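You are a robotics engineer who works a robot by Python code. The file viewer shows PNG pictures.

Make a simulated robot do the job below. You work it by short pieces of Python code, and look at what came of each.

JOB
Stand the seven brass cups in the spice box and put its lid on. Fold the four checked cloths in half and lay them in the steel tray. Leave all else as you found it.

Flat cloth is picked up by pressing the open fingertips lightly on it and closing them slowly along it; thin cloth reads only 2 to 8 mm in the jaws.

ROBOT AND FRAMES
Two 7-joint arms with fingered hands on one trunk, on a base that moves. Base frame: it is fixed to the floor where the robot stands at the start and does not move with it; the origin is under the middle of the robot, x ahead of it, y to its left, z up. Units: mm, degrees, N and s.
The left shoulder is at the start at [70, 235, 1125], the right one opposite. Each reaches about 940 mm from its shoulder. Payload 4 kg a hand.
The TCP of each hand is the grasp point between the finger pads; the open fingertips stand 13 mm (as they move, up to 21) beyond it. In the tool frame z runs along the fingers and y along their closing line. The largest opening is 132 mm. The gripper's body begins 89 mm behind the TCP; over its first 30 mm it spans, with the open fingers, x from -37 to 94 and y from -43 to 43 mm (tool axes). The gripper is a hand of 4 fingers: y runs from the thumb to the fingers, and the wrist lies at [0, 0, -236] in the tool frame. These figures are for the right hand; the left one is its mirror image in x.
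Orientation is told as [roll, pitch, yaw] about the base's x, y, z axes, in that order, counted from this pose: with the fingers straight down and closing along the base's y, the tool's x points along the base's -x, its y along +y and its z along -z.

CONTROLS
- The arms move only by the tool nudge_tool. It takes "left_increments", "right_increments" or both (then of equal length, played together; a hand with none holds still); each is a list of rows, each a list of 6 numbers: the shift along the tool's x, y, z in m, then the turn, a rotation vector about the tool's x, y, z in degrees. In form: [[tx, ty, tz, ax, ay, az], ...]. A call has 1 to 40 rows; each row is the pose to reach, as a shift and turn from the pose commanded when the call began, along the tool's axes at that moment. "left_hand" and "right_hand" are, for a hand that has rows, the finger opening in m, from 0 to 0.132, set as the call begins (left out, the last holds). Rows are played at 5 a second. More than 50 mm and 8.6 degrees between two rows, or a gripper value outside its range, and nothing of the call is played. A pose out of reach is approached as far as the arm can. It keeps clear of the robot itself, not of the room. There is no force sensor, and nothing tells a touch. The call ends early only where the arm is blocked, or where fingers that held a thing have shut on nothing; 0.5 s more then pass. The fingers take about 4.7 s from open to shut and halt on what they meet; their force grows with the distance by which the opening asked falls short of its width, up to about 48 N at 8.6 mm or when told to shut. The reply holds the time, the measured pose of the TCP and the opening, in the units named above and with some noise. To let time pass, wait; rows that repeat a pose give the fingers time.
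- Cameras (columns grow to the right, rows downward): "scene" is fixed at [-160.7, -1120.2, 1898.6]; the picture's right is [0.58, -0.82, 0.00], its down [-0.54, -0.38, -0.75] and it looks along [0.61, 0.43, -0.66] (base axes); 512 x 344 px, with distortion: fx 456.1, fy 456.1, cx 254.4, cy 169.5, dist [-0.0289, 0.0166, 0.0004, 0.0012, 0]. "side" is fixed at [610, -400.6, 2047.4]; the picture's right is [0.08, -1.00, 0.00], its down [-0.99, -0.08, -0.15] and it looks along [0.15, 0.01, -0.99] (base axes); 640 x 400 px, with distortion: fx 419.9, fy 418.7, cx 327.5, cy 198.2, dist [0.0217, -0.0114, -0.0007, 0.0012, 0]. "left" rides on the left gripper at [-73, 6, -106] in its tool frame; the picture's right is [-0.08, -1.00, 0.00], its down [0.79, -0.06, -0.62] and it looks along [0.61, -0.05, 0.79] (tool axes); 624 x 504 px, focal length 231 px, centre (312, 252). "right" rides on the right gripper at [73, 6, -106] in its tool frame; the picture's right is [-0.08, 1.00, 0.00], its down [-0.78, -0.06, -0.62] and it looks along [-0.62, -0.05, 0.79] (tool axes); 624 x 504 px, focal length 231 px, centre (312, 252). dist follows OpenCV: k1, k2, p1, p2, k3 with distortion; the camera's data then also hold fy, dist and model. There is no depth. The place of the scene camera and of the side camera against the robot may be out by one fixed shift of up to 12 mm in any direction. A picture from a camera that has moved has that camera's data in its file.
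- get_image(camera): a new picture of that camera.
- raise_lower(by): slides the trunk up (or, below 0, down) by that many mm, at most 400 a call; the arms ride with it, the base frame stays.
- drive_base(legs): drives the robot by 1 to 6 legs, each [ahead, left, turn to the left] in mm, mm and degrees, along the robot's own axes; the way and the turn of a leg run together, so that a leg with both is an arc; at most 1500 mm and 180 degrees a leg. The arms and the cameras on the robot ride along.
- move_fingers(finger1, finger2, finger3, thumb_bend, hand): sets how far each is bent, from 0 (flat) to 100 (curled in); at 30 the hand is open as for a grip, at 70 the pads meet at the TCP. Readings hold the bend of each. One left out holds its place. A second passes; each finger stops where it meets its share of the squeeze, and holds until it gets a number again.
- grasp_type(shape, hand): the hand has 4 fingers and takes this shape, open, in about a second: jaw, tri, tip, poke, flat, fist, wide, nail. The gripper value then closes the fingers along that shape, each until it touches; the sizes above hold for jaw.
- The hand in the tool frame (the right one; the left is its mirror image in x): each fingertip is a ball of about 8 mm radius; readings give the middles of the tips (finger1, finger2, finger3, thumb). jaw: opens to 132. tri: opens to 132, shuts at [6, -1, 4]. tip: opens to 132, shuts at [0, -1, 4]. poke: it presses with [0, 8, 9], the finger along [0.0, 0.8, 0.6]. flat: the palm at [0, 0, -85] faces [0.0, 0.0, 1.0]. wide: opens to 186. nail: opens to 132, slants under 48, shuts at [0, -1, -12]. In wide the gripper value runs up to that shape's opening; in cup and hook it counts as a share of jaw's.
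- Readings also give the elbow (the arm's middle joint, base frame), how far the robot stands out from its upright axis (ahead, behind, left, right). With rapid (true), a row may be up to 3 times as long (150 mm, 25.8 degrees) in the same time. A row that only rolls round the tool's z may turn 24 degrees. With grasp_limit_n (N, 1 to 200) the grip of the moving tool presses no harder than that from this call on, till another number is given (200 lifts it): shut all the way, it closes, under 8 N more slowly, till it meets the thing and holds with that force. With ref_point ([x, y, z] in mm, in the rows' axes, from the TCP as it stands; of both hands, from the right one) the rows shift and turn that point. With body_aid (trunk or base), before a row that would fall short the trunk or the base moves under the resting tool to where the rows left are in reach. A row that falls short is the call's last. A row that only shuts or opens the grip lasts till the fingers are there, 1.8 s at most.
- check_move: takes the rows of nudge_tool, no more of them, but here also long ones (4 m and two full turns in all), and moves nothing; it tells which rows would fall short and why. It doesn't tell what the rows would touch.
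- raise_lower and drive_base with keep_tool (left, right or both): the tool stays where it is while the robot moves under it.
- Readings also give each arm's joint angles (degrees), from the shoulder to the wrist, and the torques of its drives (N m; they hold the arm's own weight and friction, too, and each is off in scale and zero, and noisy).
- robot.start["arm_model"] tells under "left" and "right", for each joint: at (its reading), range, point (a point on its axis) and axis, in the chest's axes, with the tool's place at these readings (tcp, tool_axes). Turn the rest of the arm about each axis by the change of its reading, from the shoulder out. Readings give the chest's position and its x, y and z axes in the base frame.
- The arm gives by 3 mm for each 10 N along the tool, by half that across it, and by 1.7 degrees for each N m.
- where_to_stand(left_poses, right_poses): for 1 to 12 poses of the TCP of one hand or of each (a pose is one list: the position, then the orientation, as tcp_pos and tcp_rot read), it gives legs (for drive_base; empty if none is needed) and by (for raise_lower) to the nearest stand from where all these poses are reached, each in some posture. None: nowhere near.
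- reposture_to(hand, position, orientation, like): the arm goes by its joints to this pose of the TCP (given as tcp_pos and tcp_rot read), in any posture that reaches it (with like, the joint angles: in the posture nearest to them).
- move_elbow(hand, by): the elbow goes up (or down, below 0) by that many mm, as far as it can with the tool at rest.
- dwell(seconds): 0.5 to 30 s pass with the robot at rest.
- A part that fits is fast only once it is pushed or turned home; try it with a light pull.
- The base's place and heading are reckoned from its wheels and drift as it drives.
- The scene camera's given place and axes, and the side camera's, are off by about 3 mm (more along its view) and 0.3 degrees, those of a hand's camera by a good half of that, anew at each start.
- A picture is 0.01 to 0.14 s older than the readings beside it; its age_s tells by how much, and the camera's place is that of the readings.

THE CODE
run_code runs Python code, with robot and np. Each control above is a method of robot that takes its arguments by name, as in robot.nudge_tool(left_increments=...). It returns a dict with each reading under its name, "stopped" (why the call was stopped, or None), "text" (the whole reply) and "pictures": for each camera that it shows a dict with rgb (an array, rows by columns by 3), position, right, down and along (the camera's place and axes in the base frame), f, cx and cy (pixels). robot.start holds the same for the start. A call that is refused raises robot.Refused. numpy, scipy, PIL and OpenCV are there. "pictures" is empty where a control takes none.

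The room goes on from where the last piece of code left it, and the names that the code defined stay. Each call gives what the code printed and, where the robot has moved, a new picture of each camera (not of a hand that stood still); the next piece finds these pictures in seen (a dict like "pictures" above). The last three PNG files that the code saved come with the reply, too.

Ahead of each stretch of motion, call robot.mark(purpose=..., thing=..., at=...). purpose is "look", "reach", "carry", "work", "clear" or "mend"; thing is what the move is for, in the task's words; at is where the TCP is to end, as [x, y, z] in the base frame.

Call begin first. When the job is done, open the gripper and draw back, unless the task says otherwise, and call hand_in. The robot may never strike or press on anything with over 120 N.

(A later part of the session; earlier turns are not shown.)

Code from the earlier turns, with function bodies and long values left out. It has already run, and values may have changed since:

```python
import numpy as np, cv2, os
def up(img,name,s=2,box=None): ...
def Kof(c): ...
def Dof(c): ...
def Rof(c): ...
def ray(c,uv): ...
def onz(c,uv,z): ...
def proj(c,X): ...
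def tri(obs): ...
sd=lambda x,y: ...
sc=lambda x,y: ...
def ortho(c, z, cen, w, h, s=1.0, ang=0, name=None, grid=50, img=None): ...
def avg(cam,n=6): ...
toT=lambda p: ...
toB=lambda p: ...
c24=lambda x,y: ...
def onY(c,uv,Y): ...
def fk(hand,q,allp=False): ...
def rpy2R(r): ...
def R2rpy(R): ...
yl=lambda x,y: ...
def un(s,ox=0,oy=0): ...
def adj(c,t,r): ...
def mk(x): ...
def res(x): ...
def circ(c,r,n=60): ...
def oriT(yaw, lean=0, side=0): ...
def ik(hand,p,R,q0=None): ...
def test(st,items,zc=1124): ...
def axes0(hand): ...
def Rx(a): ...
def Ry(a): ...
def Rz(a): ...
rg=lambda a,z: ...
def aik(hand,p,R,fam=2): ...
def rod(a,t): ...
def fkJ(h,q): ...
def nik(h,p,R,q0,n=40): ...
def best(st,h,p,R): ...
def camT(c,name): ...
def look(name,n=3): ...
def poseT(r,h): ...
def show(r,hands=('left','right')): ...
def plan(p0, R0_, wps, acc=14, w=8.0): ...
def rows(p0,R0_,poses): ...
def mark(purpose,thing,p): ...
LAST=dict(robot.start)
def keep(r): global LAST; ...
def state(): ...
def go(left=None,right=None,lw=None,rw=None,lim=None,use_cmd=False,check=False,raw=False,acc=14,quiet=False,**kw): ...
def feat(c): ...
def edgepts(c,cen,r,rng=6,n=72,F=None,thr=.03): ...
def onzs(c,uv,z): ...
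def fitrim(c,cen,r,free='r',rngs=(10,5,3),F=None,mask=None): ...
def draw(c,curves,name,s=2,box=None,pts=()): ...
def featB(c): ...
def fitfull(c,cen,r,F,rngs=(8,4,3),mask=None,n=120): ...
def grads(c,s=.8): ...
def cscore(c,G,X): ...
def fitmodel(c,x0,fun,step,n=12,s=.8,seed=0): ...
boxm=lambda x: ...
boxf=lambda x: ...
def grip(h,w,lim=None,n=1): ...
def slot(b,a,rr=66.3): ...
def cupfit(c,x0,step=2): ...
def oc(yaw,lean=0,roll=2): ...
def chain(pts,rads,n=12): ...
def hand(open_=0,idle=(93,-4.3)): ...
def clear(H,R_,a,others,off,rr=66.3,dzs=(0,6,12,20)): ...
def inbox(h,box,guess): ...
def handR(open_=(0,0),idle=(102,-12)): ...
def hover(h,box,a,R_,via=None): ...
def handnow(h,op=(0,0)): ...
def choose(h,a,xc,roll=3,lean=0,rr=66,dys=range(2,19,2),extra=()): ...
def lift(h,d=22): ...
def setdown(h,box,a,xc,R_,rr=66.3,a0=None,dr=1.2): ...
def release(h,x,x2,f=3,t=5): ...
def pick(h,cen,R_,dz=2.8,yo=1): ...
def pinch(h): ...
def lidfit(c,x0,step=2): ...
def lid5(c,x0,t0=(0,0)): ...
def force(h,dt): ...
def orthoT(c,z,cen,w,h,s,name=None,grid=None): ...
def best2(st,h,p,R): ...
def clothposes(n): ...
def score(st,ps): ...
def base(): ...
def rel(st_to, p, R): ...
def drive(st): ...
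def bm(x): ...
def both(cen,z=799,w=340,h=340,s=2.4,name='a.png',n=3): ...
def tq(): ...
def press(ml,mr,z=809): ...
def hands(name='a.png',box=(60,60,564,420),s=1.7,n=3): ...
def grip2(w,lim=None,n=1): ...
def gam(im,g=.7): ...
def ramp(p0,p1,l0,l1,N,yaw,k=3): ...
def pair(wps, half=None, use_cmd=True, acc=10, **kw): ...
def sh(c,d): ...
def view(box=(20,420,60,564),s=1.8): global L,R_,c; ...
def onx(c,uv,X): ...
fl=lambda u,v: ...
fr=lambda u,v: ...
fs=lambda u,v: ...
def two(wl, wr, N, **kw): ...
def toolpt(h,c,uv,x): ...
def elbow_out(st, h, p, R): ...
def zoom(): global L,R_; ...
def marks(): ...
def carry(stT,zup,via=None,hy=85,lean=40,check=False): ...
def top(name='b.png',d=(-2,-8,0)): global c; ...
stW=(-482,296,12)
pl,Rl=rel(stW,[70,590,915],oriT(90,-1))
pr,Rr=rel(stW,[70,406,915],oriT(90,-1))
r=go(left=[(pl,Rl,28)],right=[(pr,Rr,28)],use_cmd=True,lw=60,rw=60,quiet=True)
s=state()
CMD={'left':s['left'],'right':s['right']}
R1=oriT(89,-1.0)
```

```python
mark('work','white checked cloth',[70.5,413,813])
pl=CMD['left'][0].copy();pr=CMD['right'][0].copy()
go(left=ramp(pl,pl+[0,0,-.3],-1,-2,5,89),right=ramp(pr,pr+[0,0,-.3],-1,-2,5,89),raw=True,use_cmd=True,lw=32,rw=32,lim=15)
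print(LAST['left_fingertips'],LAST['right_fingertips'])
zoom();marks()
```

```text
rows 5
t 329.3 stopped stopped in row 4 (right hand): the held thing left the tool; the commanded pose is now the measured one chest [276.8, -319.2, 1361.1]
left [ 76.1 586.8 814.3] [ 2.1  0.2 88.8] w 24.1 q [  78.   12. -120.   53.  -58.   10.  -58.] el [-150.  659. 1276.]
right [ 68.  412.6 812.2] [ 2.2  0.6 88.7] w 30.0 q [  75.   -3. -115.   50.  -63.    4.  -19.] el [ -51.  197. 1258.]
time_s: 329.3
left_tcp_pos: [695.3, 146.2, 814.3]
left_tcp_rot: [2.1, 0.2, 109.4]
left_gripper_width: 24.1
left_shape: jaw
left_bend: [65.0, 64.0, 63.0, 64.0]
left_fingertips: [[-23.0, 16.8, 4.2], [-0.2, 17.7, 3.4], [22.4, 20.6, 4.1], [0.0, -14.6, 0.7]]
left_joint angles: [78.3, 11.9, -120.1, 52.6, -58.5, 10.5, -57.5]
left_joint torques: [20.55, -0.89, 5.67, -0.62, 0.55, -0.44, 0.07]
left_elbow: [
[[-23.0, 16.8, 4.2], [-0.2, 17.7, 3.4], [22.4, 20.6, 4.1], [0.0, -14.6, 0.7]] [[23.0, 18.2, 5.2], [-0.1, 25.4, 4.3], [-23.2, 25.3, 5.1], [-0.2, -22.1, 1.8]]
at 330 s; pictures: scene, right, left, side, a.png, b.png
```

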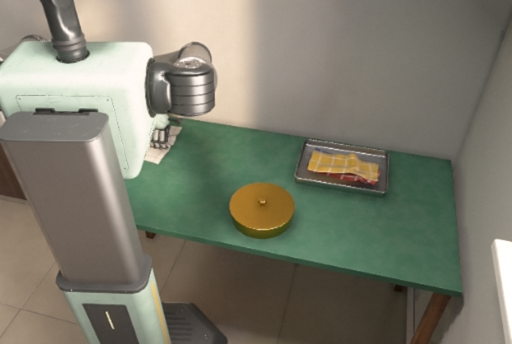

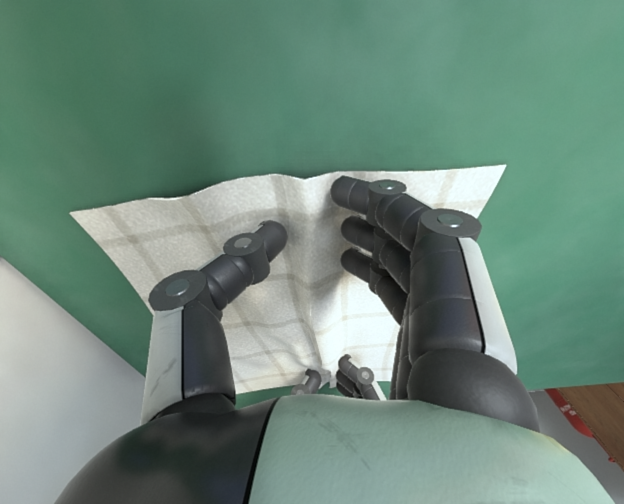

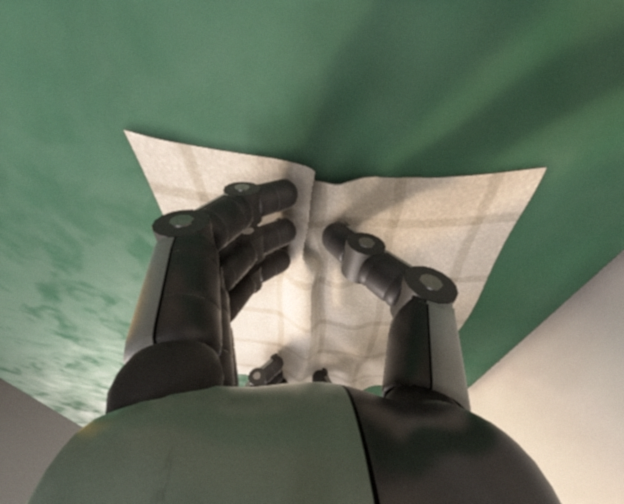

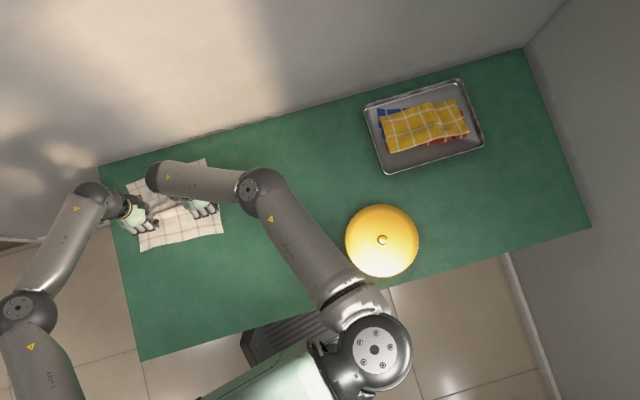

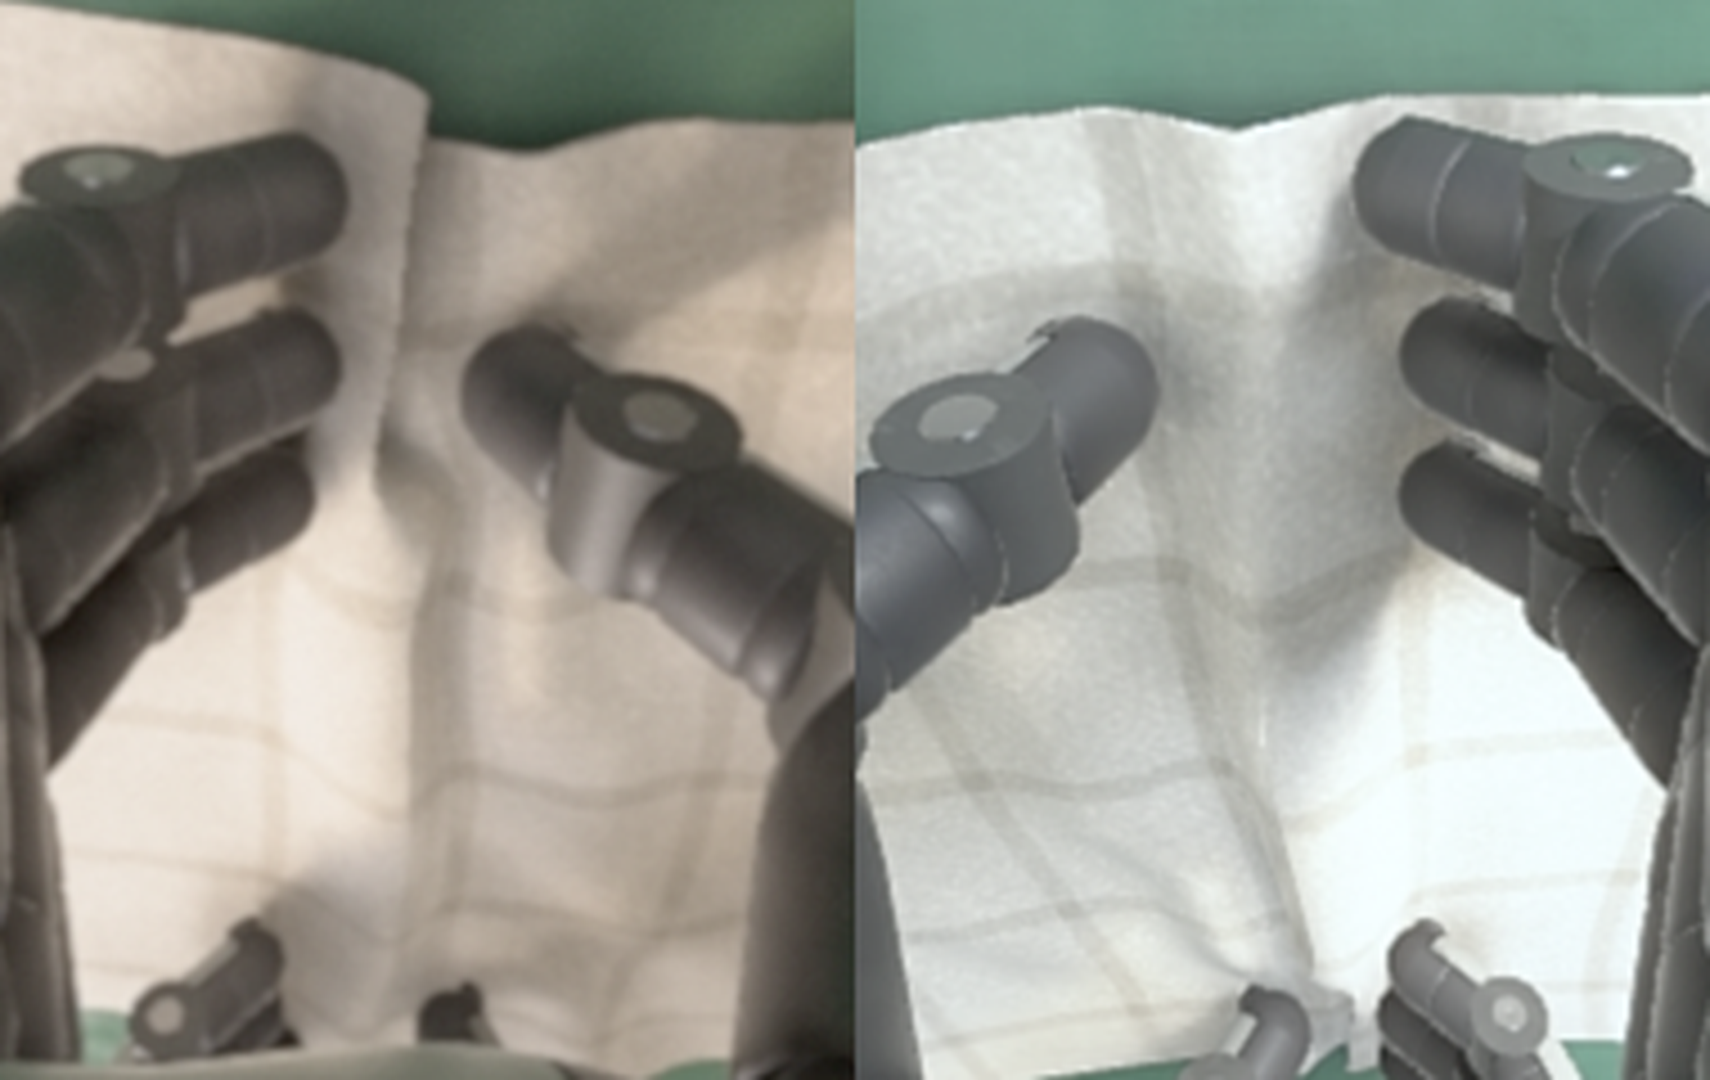

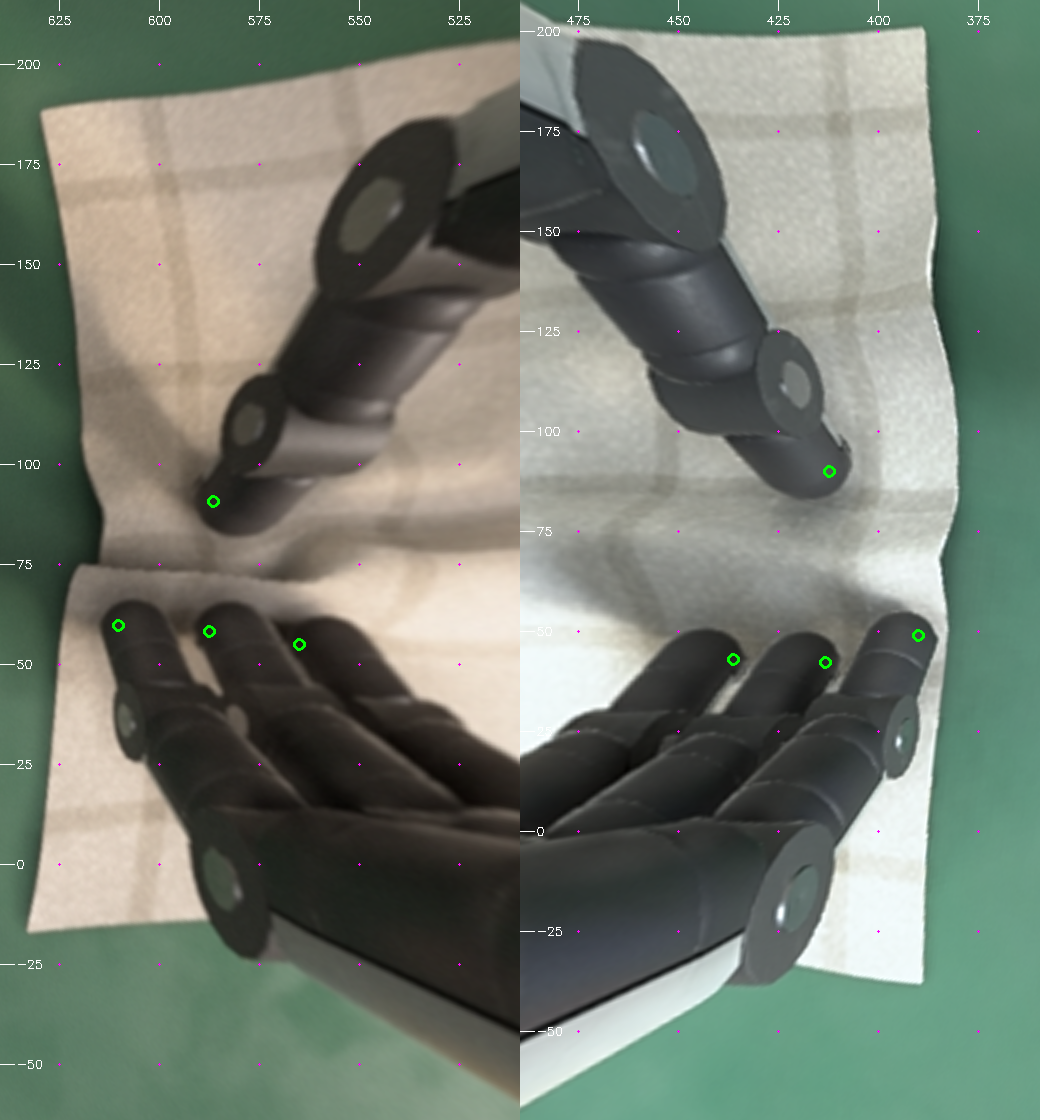

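```python
s=state();CMD={'left':s['left'],'right':s['right']}
def enh(im,cl=3):
    g=cv2.cvtColor(np.ascontiguousarray(im).astype(np.uint8),cv2.COLOR_RGB2LAB);g[...,0]=cv2.createCLAHE(cl,(3,3)).apply(g[...,0]);return cv2.cvtColor(g,cv2.COLOR_LAB2RGB)
L=look('left',8);R_=look('right',8)
up(np.hstack([enh(L['rgb'][150:400,240:400]),enh(R_['rgb'][150:400,230:390])]),'a.png',5.5)
def yb(im):
    f=np.asarray(im,float);v=f[...,2]/(f[...,0]+f[...,1]+1)*2;v=cv2.GaussianBlur(v,(0,0),.8);m=f.sum(2)>380;lo,hi=np.percentile(v[m],[1,90]);return (np.clip((v-lo)/(hi-lo),0,1)*255*m).astype(np.uint8)
up(np.dstack([np.hstack([yb(L['rgb'][150:400,240:400]),yb(R_['rgb'][150:400,230:390])])]*3),'b.png',5.5)
```

```text
at 330 s; pictures: a.png, b.png
```

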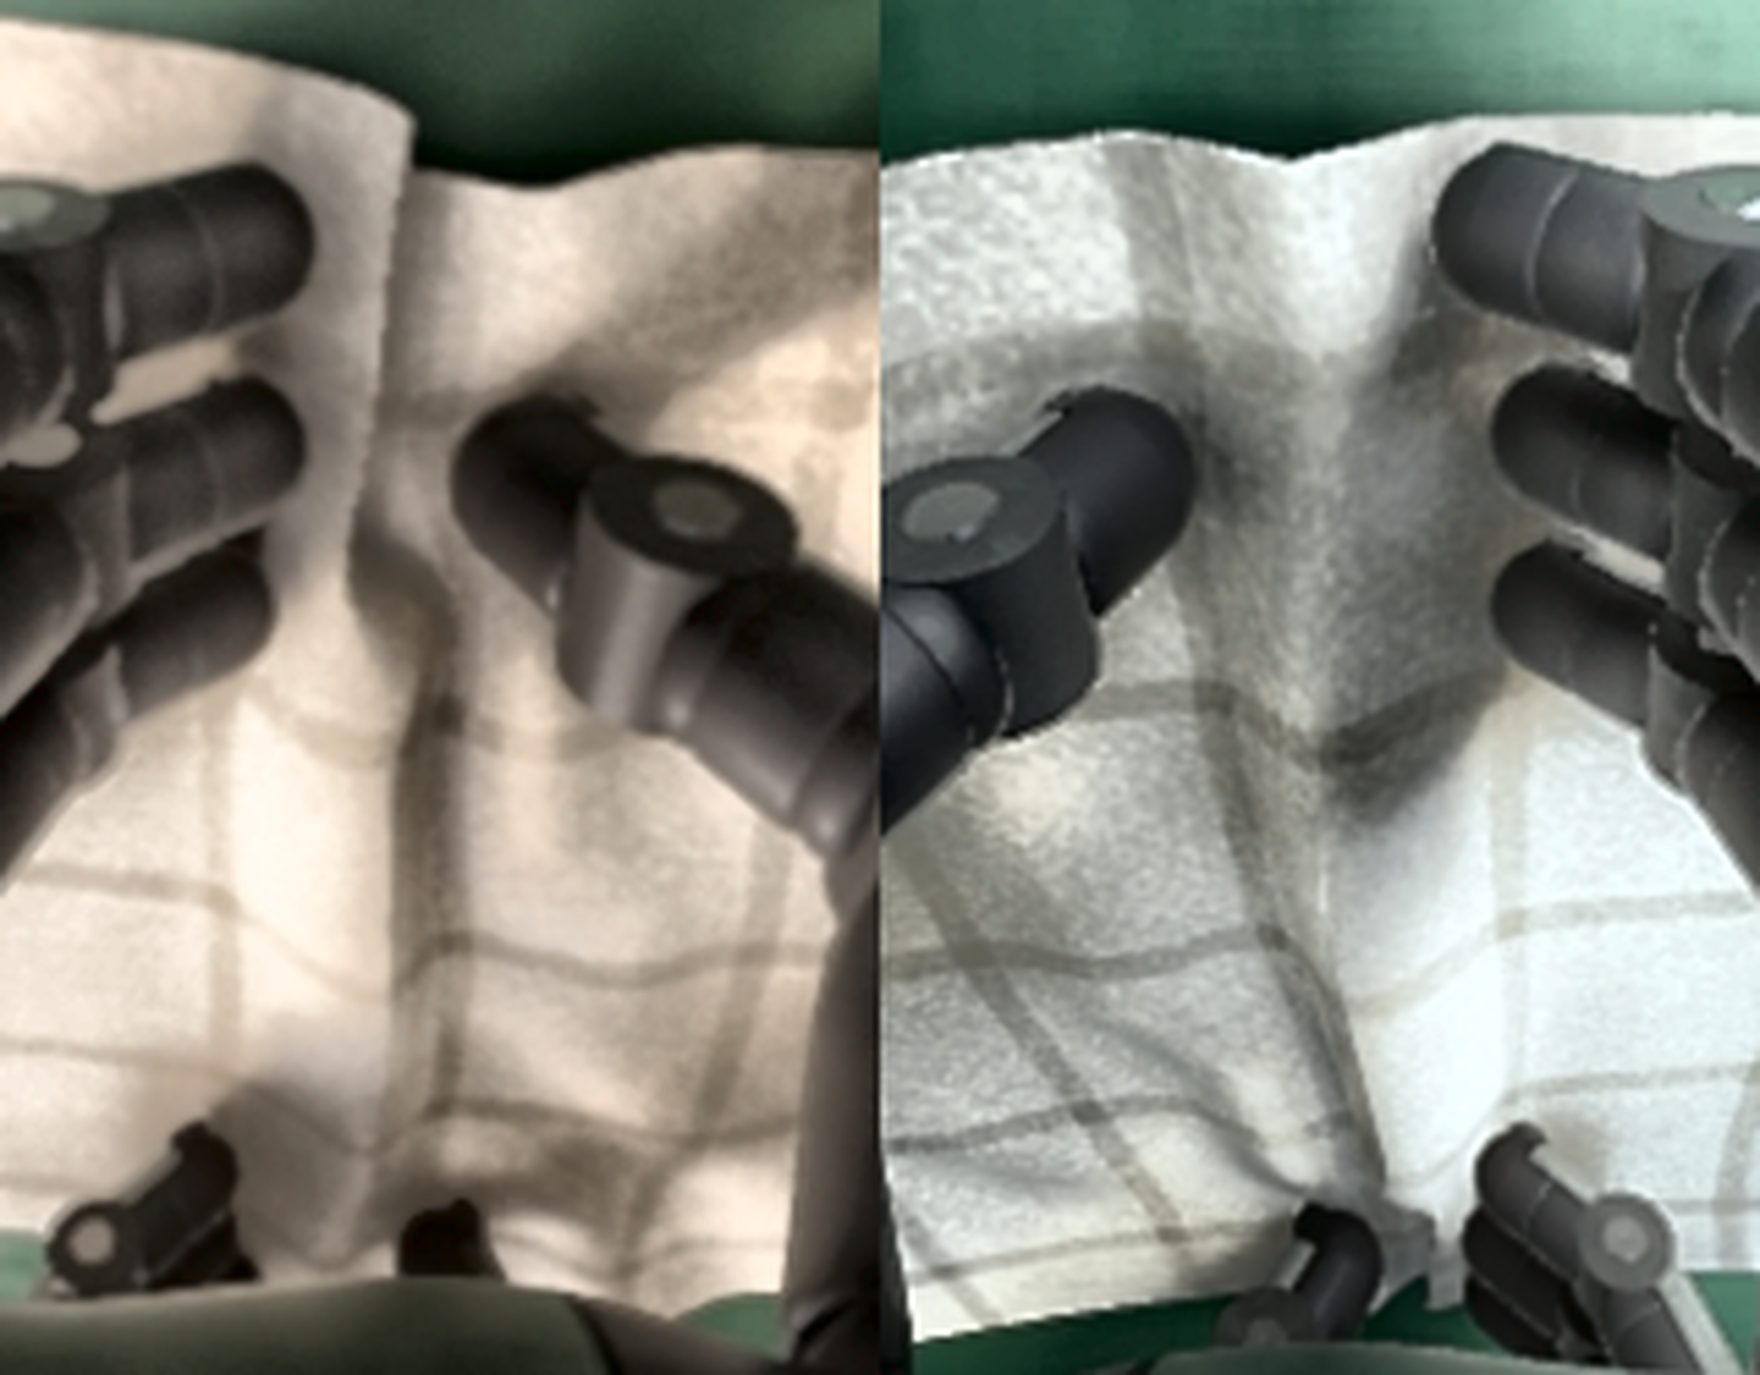

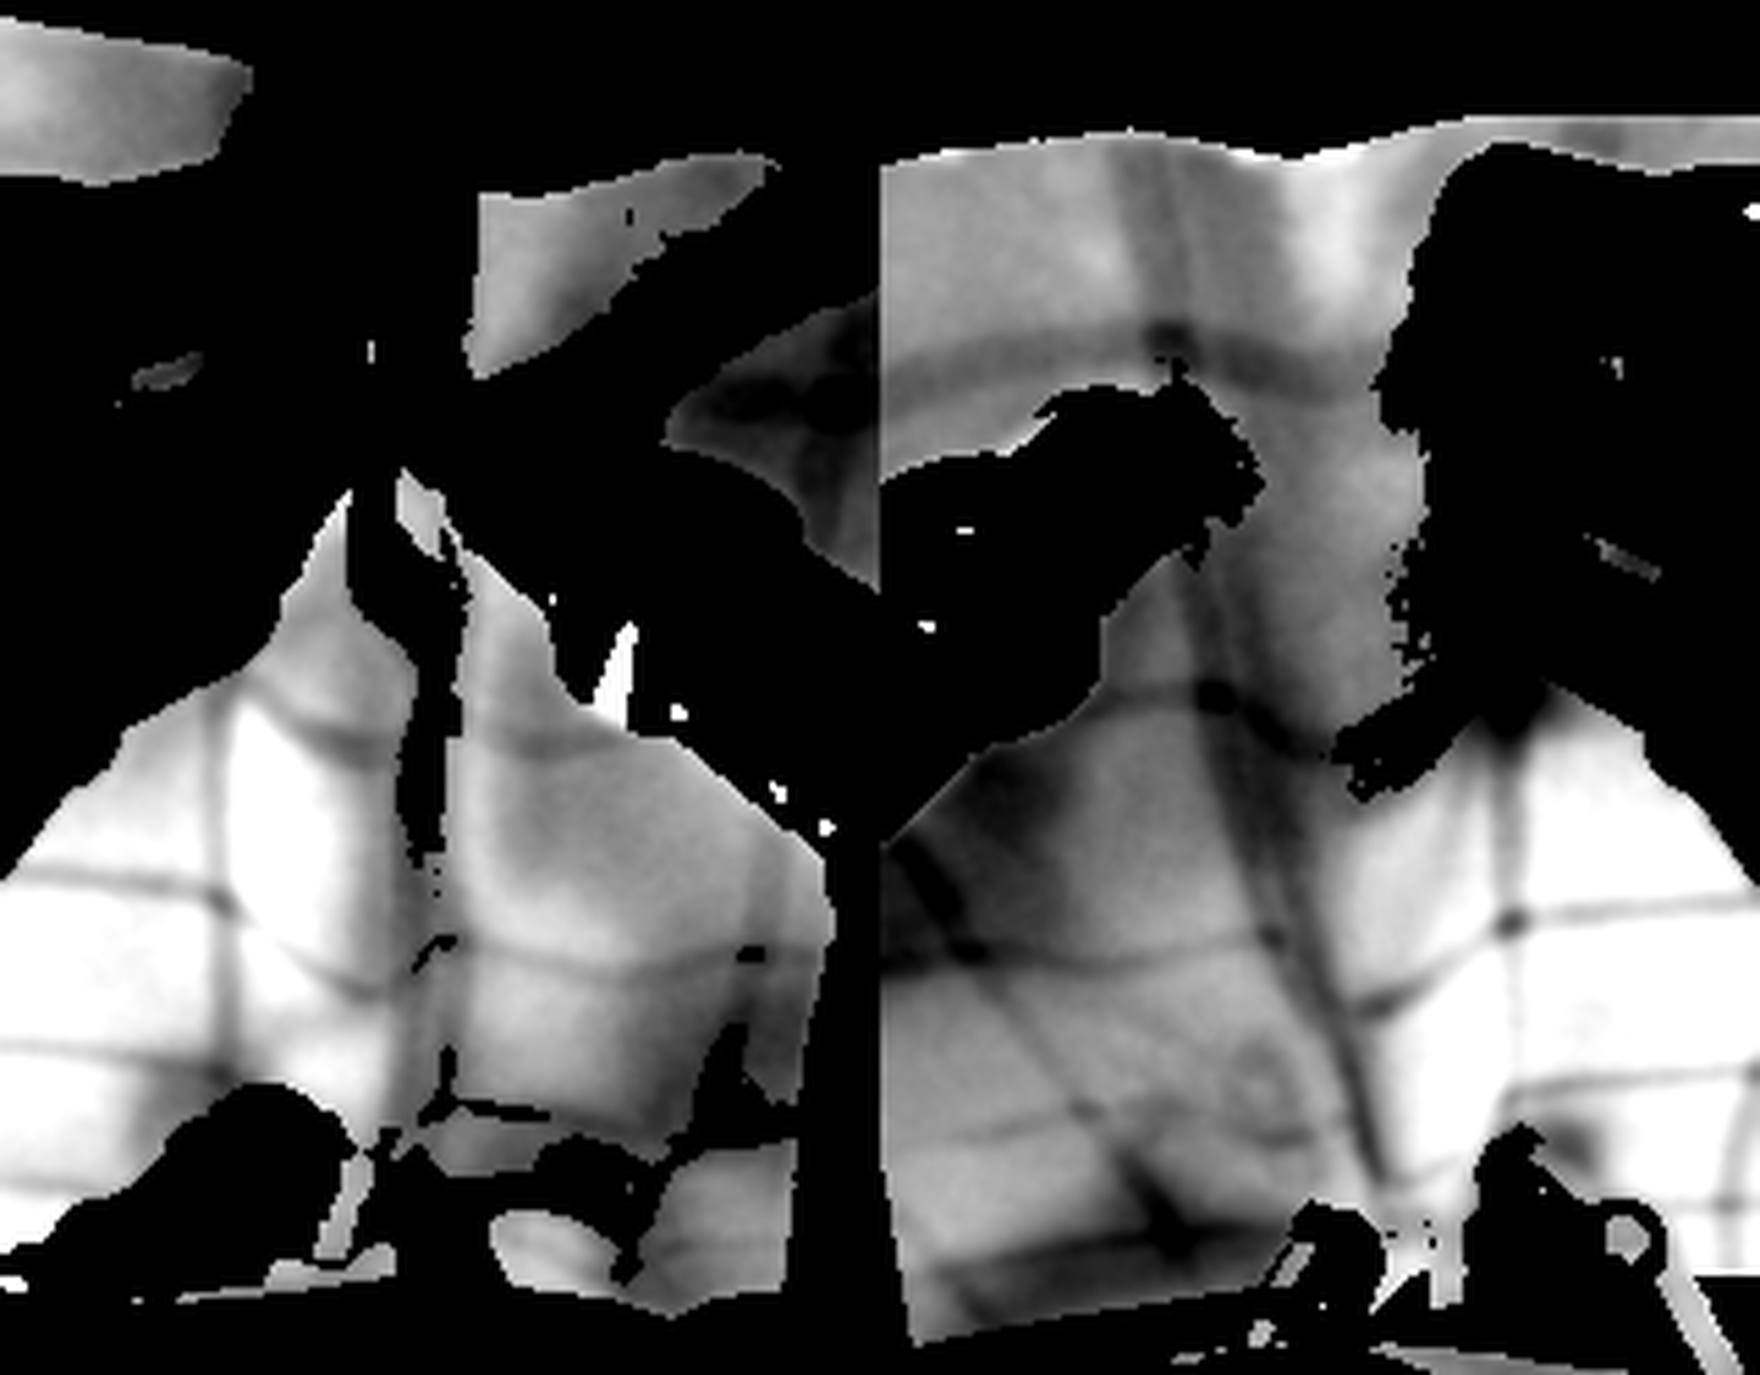

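```python
mark('mend','white checked cloth',[68,413,813])
pl=CMD['left'][0].copy();pr=CMD['right'][0].copy()
def rr(p,dz,leans): return [(p+[0,0,dz],oriT(89,l)) for l in leans]
ln=[-3.5,-3.5,-3,-2.5,-2,-1.7,-1.4,-1.3,-1.2,-1.2]
go(left=rr(pl,-3,ln),right=rr(pr,-3,ln),raw=True,use_cmd=True,lw=80,rw=74,lim=15)
print(LAST['left_fingertips'],LAST['right_fingertips'])
L=look('left',6);R_=look('right',6)
up(np.hstack([enh(L['rgb'][110:400,160:470],2),enh(R_['rgb'][110:400,160:470],2)]),'a.png',3);marks()
```

```text
rows 10
t 332.0 stopped None chest [276.4, -319.9, 1361.4]
left [ 79.3 586.3 815.3] [ 0.3 -0.  89.2] w 65.3 q [  78.   13. -119.   55.  -57.    8.  -56.] el [-152.  666. 1278.]
right [ 69.8 412.7 812. ] [ 0.7 -0.2 88.7] w 57.4 q [  75.   -1. -114.   53.  -62.    2.  -18.] el [ -48.  190. 1259.]
[[-22.4, 38.9, 4.7], [0.2, 38.6, 4.6], [23.1, 40.0, 5.3], [0.0, -44.1, 4.5]] [[23.1, 35.6, 5.0], [0.2, 32.2, 4.9], [-23.6, 32.5, 5.1], [0.3, -41.1, 2.9]]
at 332 s; pictures: scene, right, left, side, a.png, b.png
```

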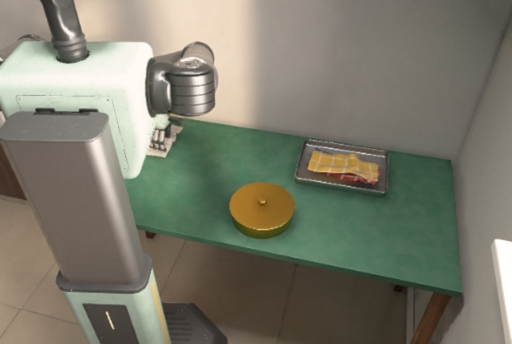

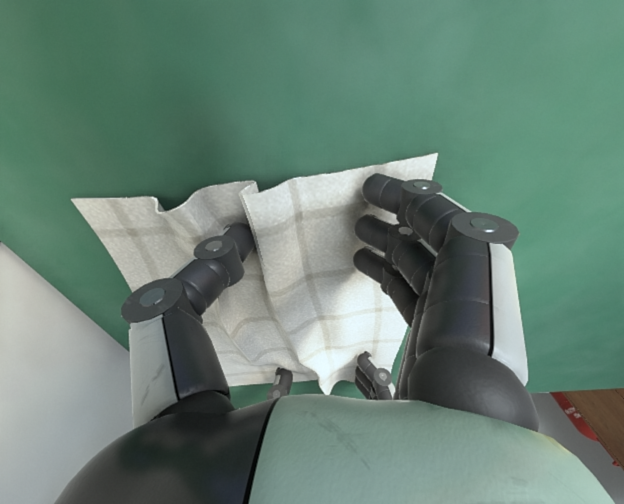

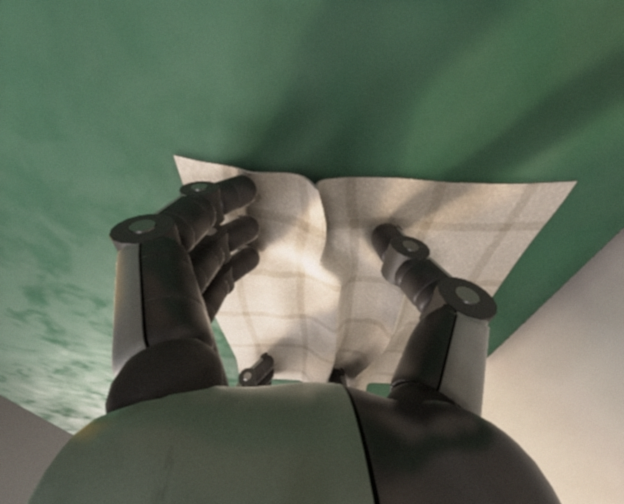

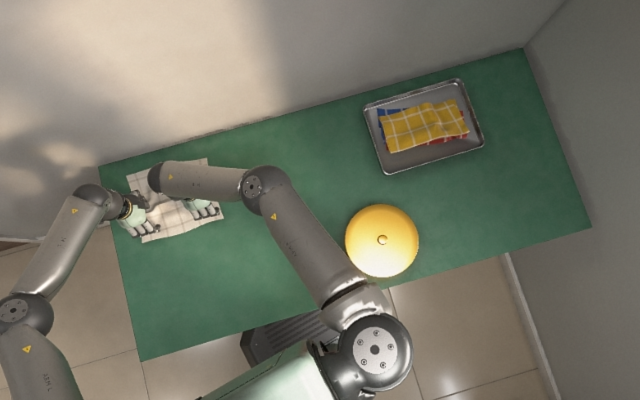

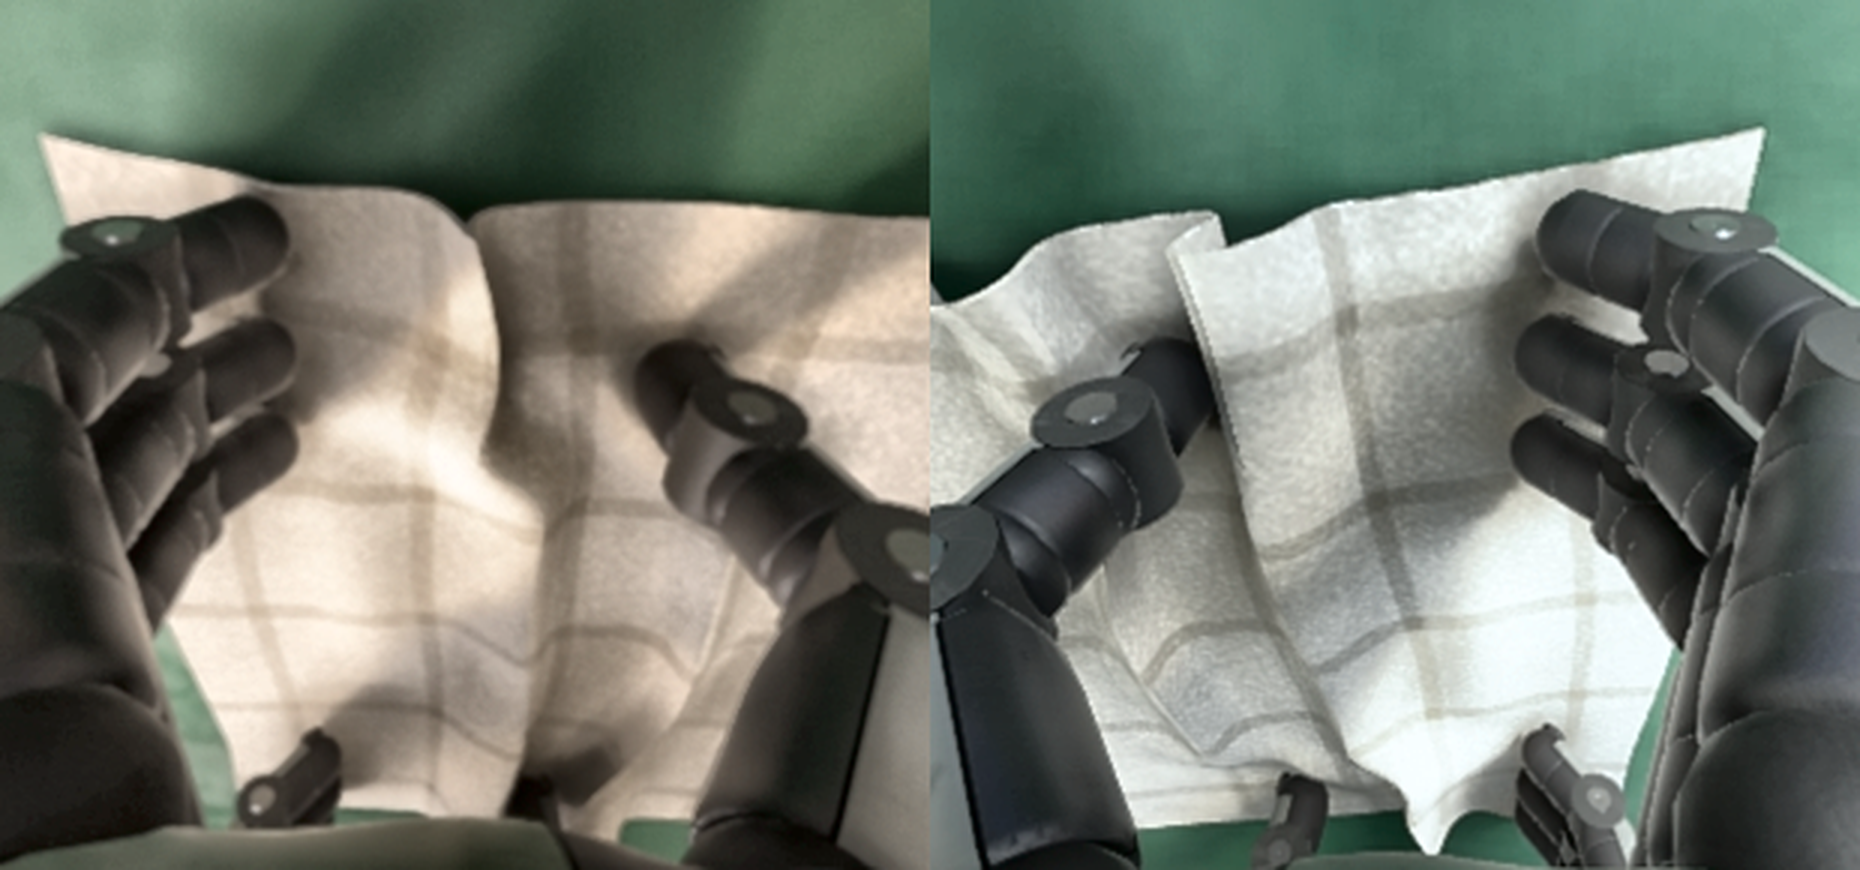

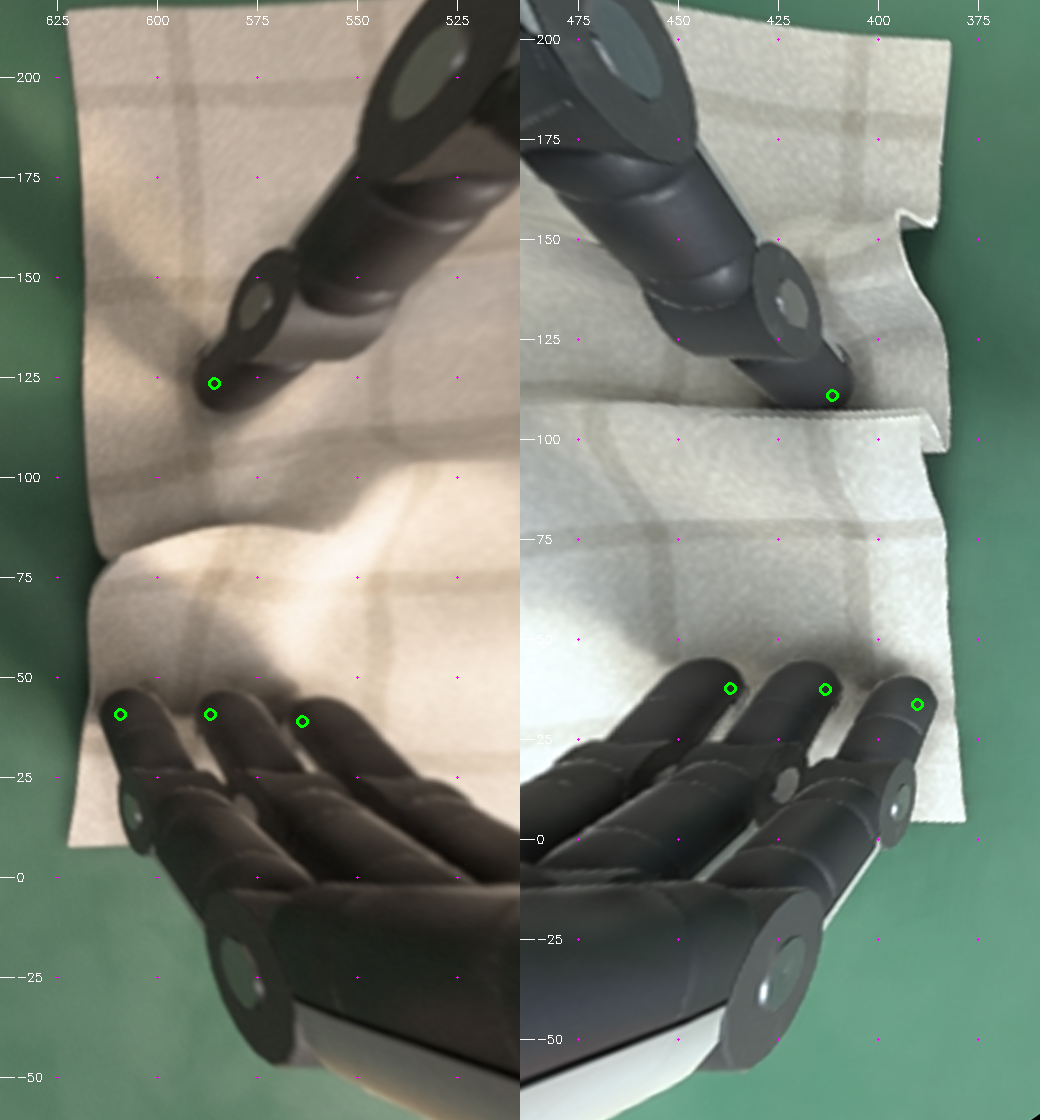

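```python
def tcp_for_tip(tip,y,z,L):
    a=np.radians(L);return np.array(tip,float)-np.array([-y*np.cos(a)+z*np.sin(a),0,-y*np.sin(a)-z*np.cos(a)])
mark('mend','white checked cloth',[-8,412,821])
def pull(tip,y,z,d,dy):
    out=[]
    for L_ in(4,9,14,18): out.append((tcp_for_tip(np.array(tip)+[0,0,0],y,z,L_),oriT(89,L_)))
    N=11;t=np.arange(1,N+1)/N;u=.6*t+.4*(3*t**2-2*t**3)
    for k in u: out.append((tcp_for_tip(np.array(tip)+[-d*k,dy*k,0],y,z,18),oriT(89,18)))
    return out
go(left=pull([40.5,586.5,807.6],40,4.8,68,3),right=pull([36,412,804.9],36,5,76,-2),raw=True,use_cmd=True,lw=64,rw=56)
print(LAST['left_fingertips'],LAST['right_fingertips'])
L=look('left',6);R_=look('right',6)
up(np.hstack([enh(L['rgb'][110:400,160:560],2),enh(R_['rgb'][110:400,64:464],2)]),'a.png',2.3)
both((80,497),z=801,w=340,h=340,s=2.4,name='b.png')
```

```text
rows 15
t 333.5 stopped stopped in row 4 (left hand): the held thing left the tool; the commanded pose is now the measured one chest [277.4, -318.5, 1361.2]
left [ 78.2 585.7 825.9] [-12.7   0.   89.2] w 65.0 q [  80.   25. -118.   76.  -47.  -10.  -51.] el [-181.  729. 1289.]
right [ 69.  412.1 818.7] [-12.9  -0.2  88.7] w 44.6 q [  76.    3. -115.   70.  -59.  -17.   -7.] el [ -39.  167. 1266.]
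time_s: 333.5
left_tcp_pos: [697.6, 145.9, 825.9]
left_tcp_rot: [-12.7, 0.0, 109.7]
left_gripper_width: 65.0
left_shape: jaw
left_bend: [50.0, 50.0, 50.0, 51.0]
left_fingertips: [[-23.7, 40.8, 5.4], [-1.0, 41.1, 6.1], [23.1, 42.1, 6.0], [-0.1, -40.9, 3.9]]
left_joint angles: [79.8, 24.8, -117.5, 76.4, -47.1, -10.2, -51.3]
left_joint torques: [18.43, -0.02, 6.39, 0.59, 0.46, -0.61, 0.11]
left_elbow
[[-23.7, 40.8, 5.4], [-1.0, 41.1, 6.1], [23.1, 42.1, 6.0], [-0.1, -40.9, 3.9]] [[23.6, 29.1, 4.5], [0.0, 26.7, 4.7], [-23.9, 28.7, 5.0], [-0.5, -33.9, 4.2]]
at 334 s; pictures: scene, right, left, side, a.png, b.png
```

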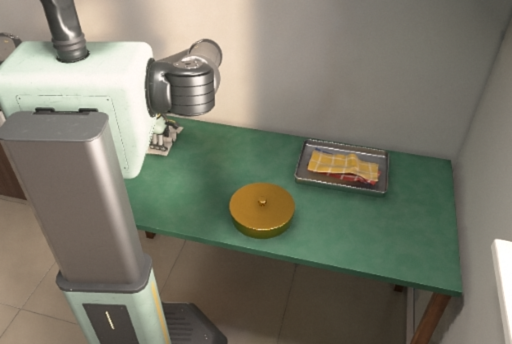

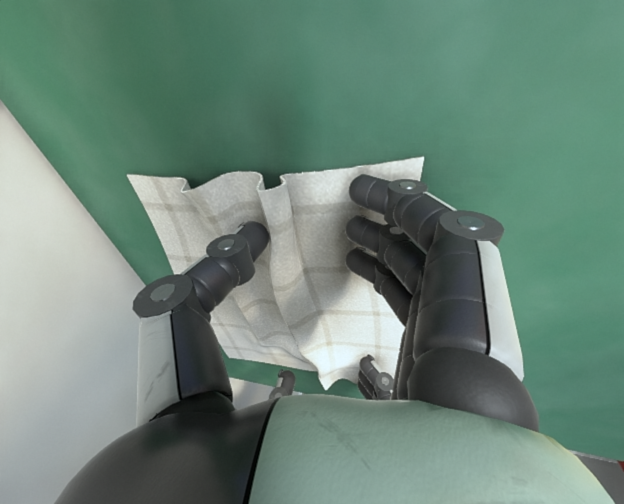

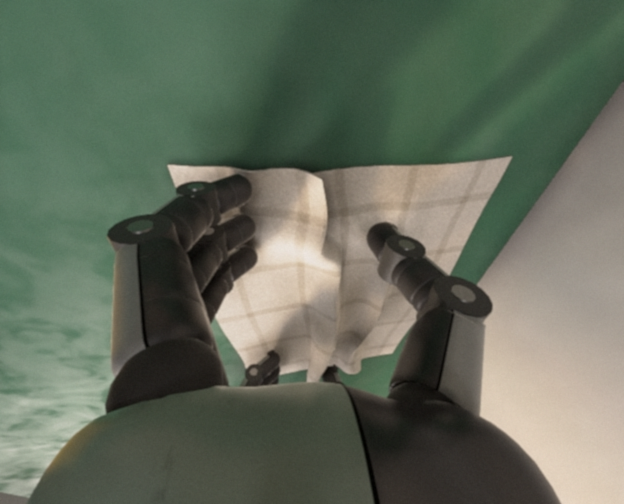

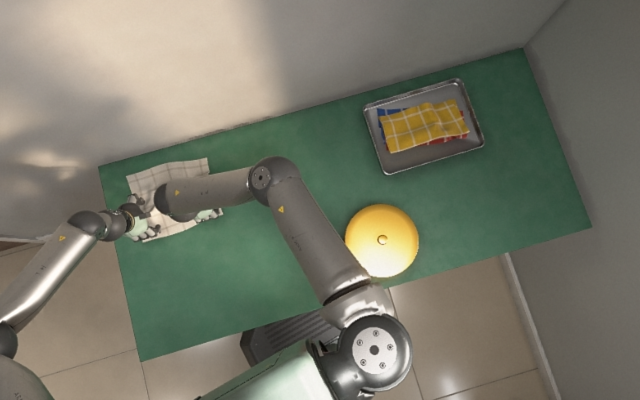

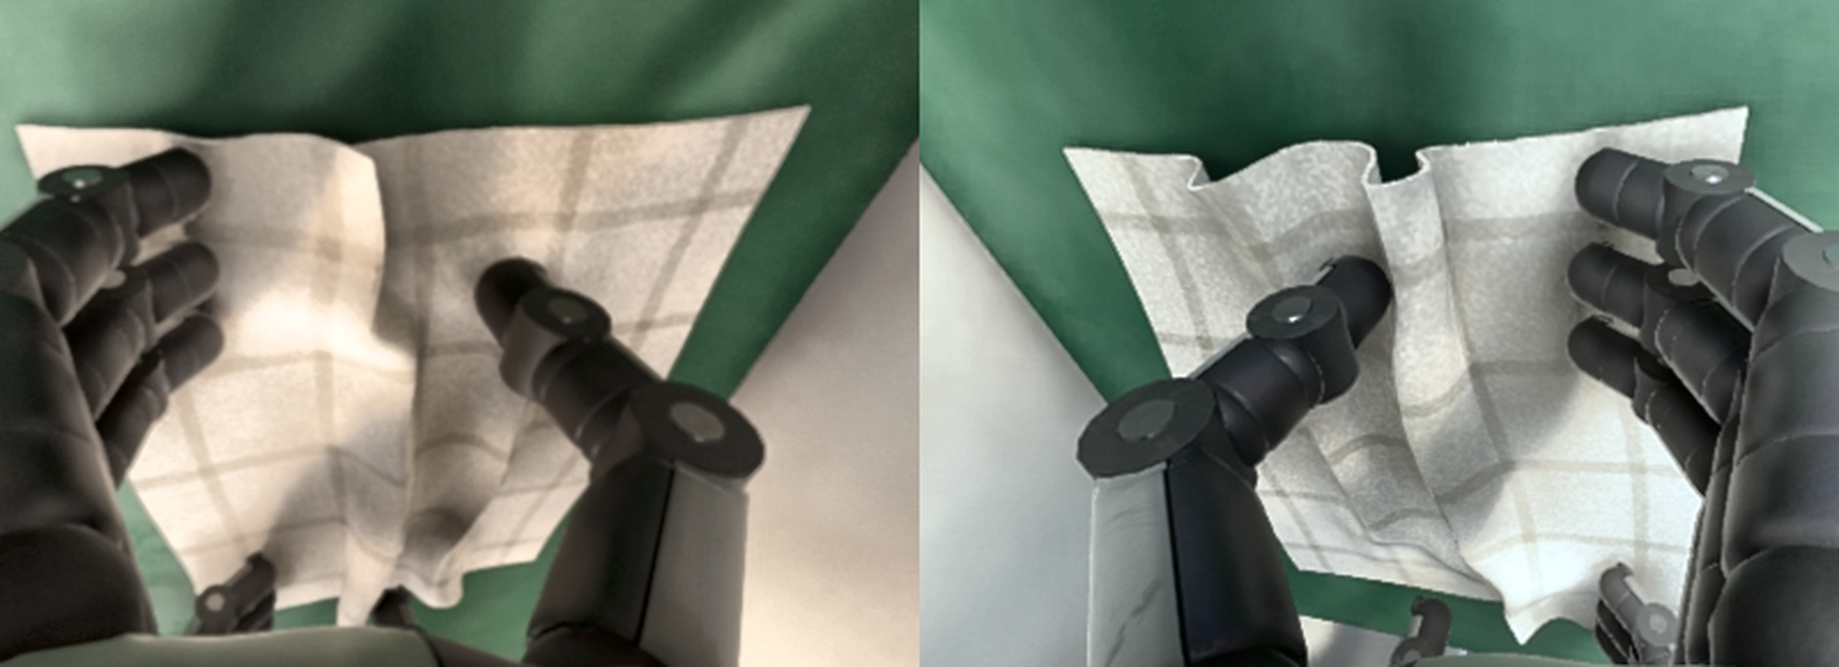

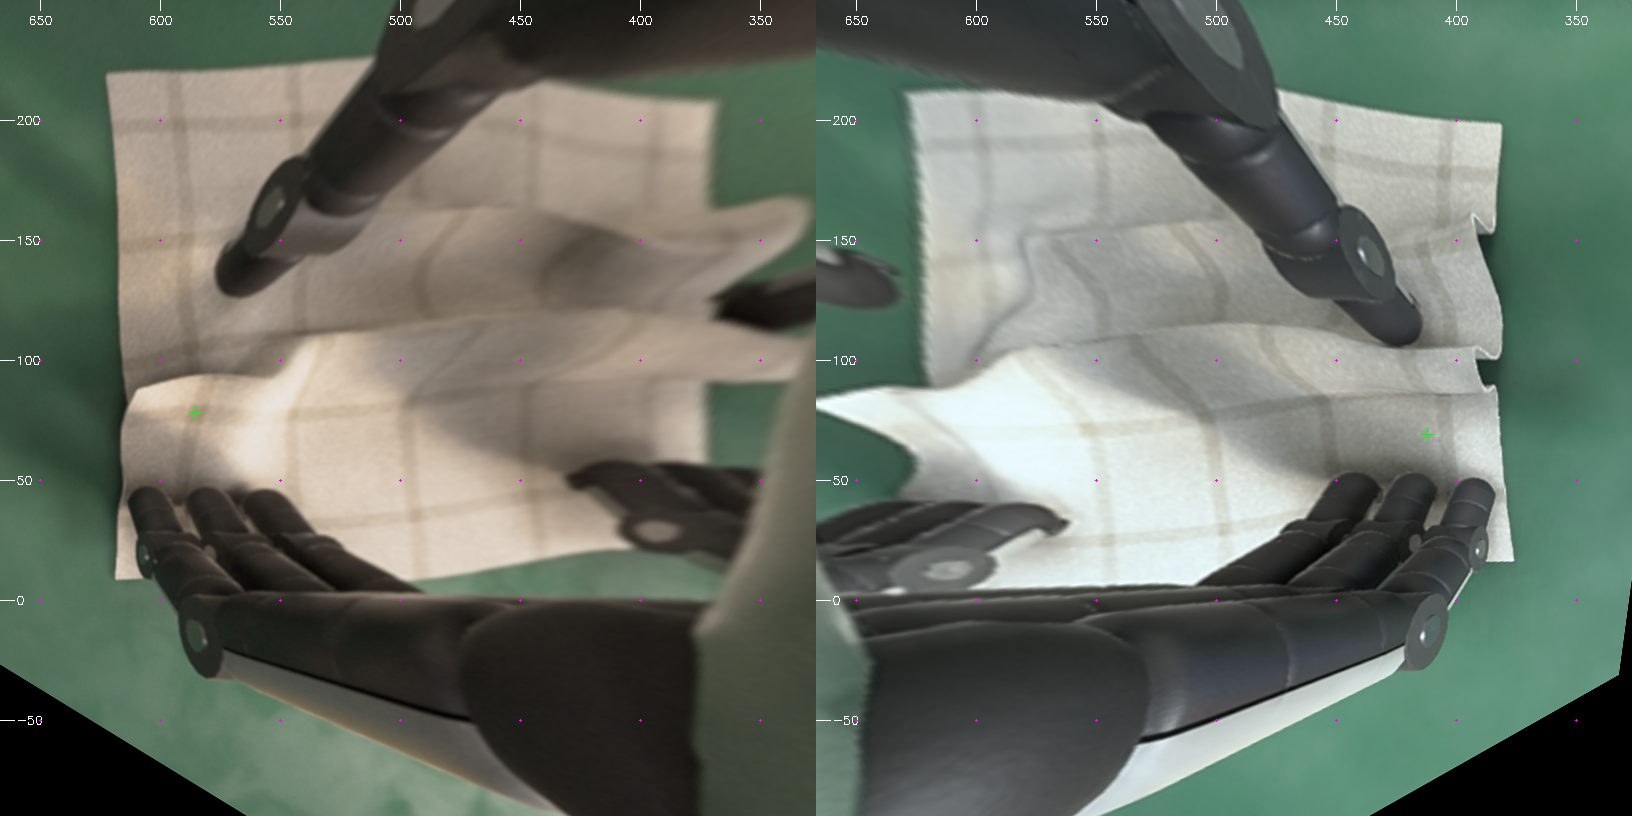

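```python
keep(robot.dwell(seconds=0.5)) if False else None
s=state();CMD={'left':s['left'],'right':s['right']}
tips={h:s[h][0]+s[h][1]@np.mean(LAST[h+'_fingertips'][:3],0) for h in('left','right')};print(tips)
def pull(tip,y,z,d,dy,Ls):
    out=[(tcp_for_tip(np.array(tip),y,z,L_),oriT(89,L_)) for L_ in Ls]
    N=12;t=np.arange(1,N+1)/N;u=.6*t+.4*(3*t**2-2*t**3)
    for k in u: out.append((tcp_for_tip(np.array(tip)+[-d*k,dy*k,0],y,z,Ls[-1]),oriT(89,Ls[-1])))
    return out
go(left=pull([tips['left'][0],586,807.7],41.3,5.5,68,3,(16,19)),right=pull([tips['right'][0],412,805],28,4.8,88,-2,(17,22)),raw=True,use_cmd=True)
print(LAST['left_fingertips'],LAST['right_fingertips'])
L=look('left',6);R_=look('right',6)
up(np.hstack([enh(L['rgb'][110:400,160:560],2),enh(R_['rgb'][110:400,64:464],2)]),'a.png',2.3)
both((80,497),z=801,w=340,h=340,s=2.4,name='b.png')
```

```text
{'left': array([ 39.2, 586.8, 811.1]), 'right': array([ 42.6, 412.8, 807.8])}
rows 14
t 336.9 stopped None chest [277.5, -319.1, 1361.4]
left [ 13.9 587.6 829.7] [-20.   -0.2  89.3] w 63.4 q [  79.   36. -120.   97.  -40.  -27.  -50.] el [-227.  785. 1290.]
right [-15.8 410.5 825.7] [-22.6  -0.7  88.8] w 54.8 q [  74.    2. -116.   89.  -68.  -38.   13.] el [ -46.  172. 1251.]
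[[-22.8, 40.3, 5.0], [0.5, 37.8, 5.0], [22.5, 39.0, 5.4], [0.2, -41.6, 4.4]] [[23.1, 34.9, 5.4], [-0.4, 35.2, 5.4], [-23.9, 35.8, 6.0], [0.4, -37.5, 4.1]]
at 338 s; pictures: scene, right, left, side, a.png, b.png
```

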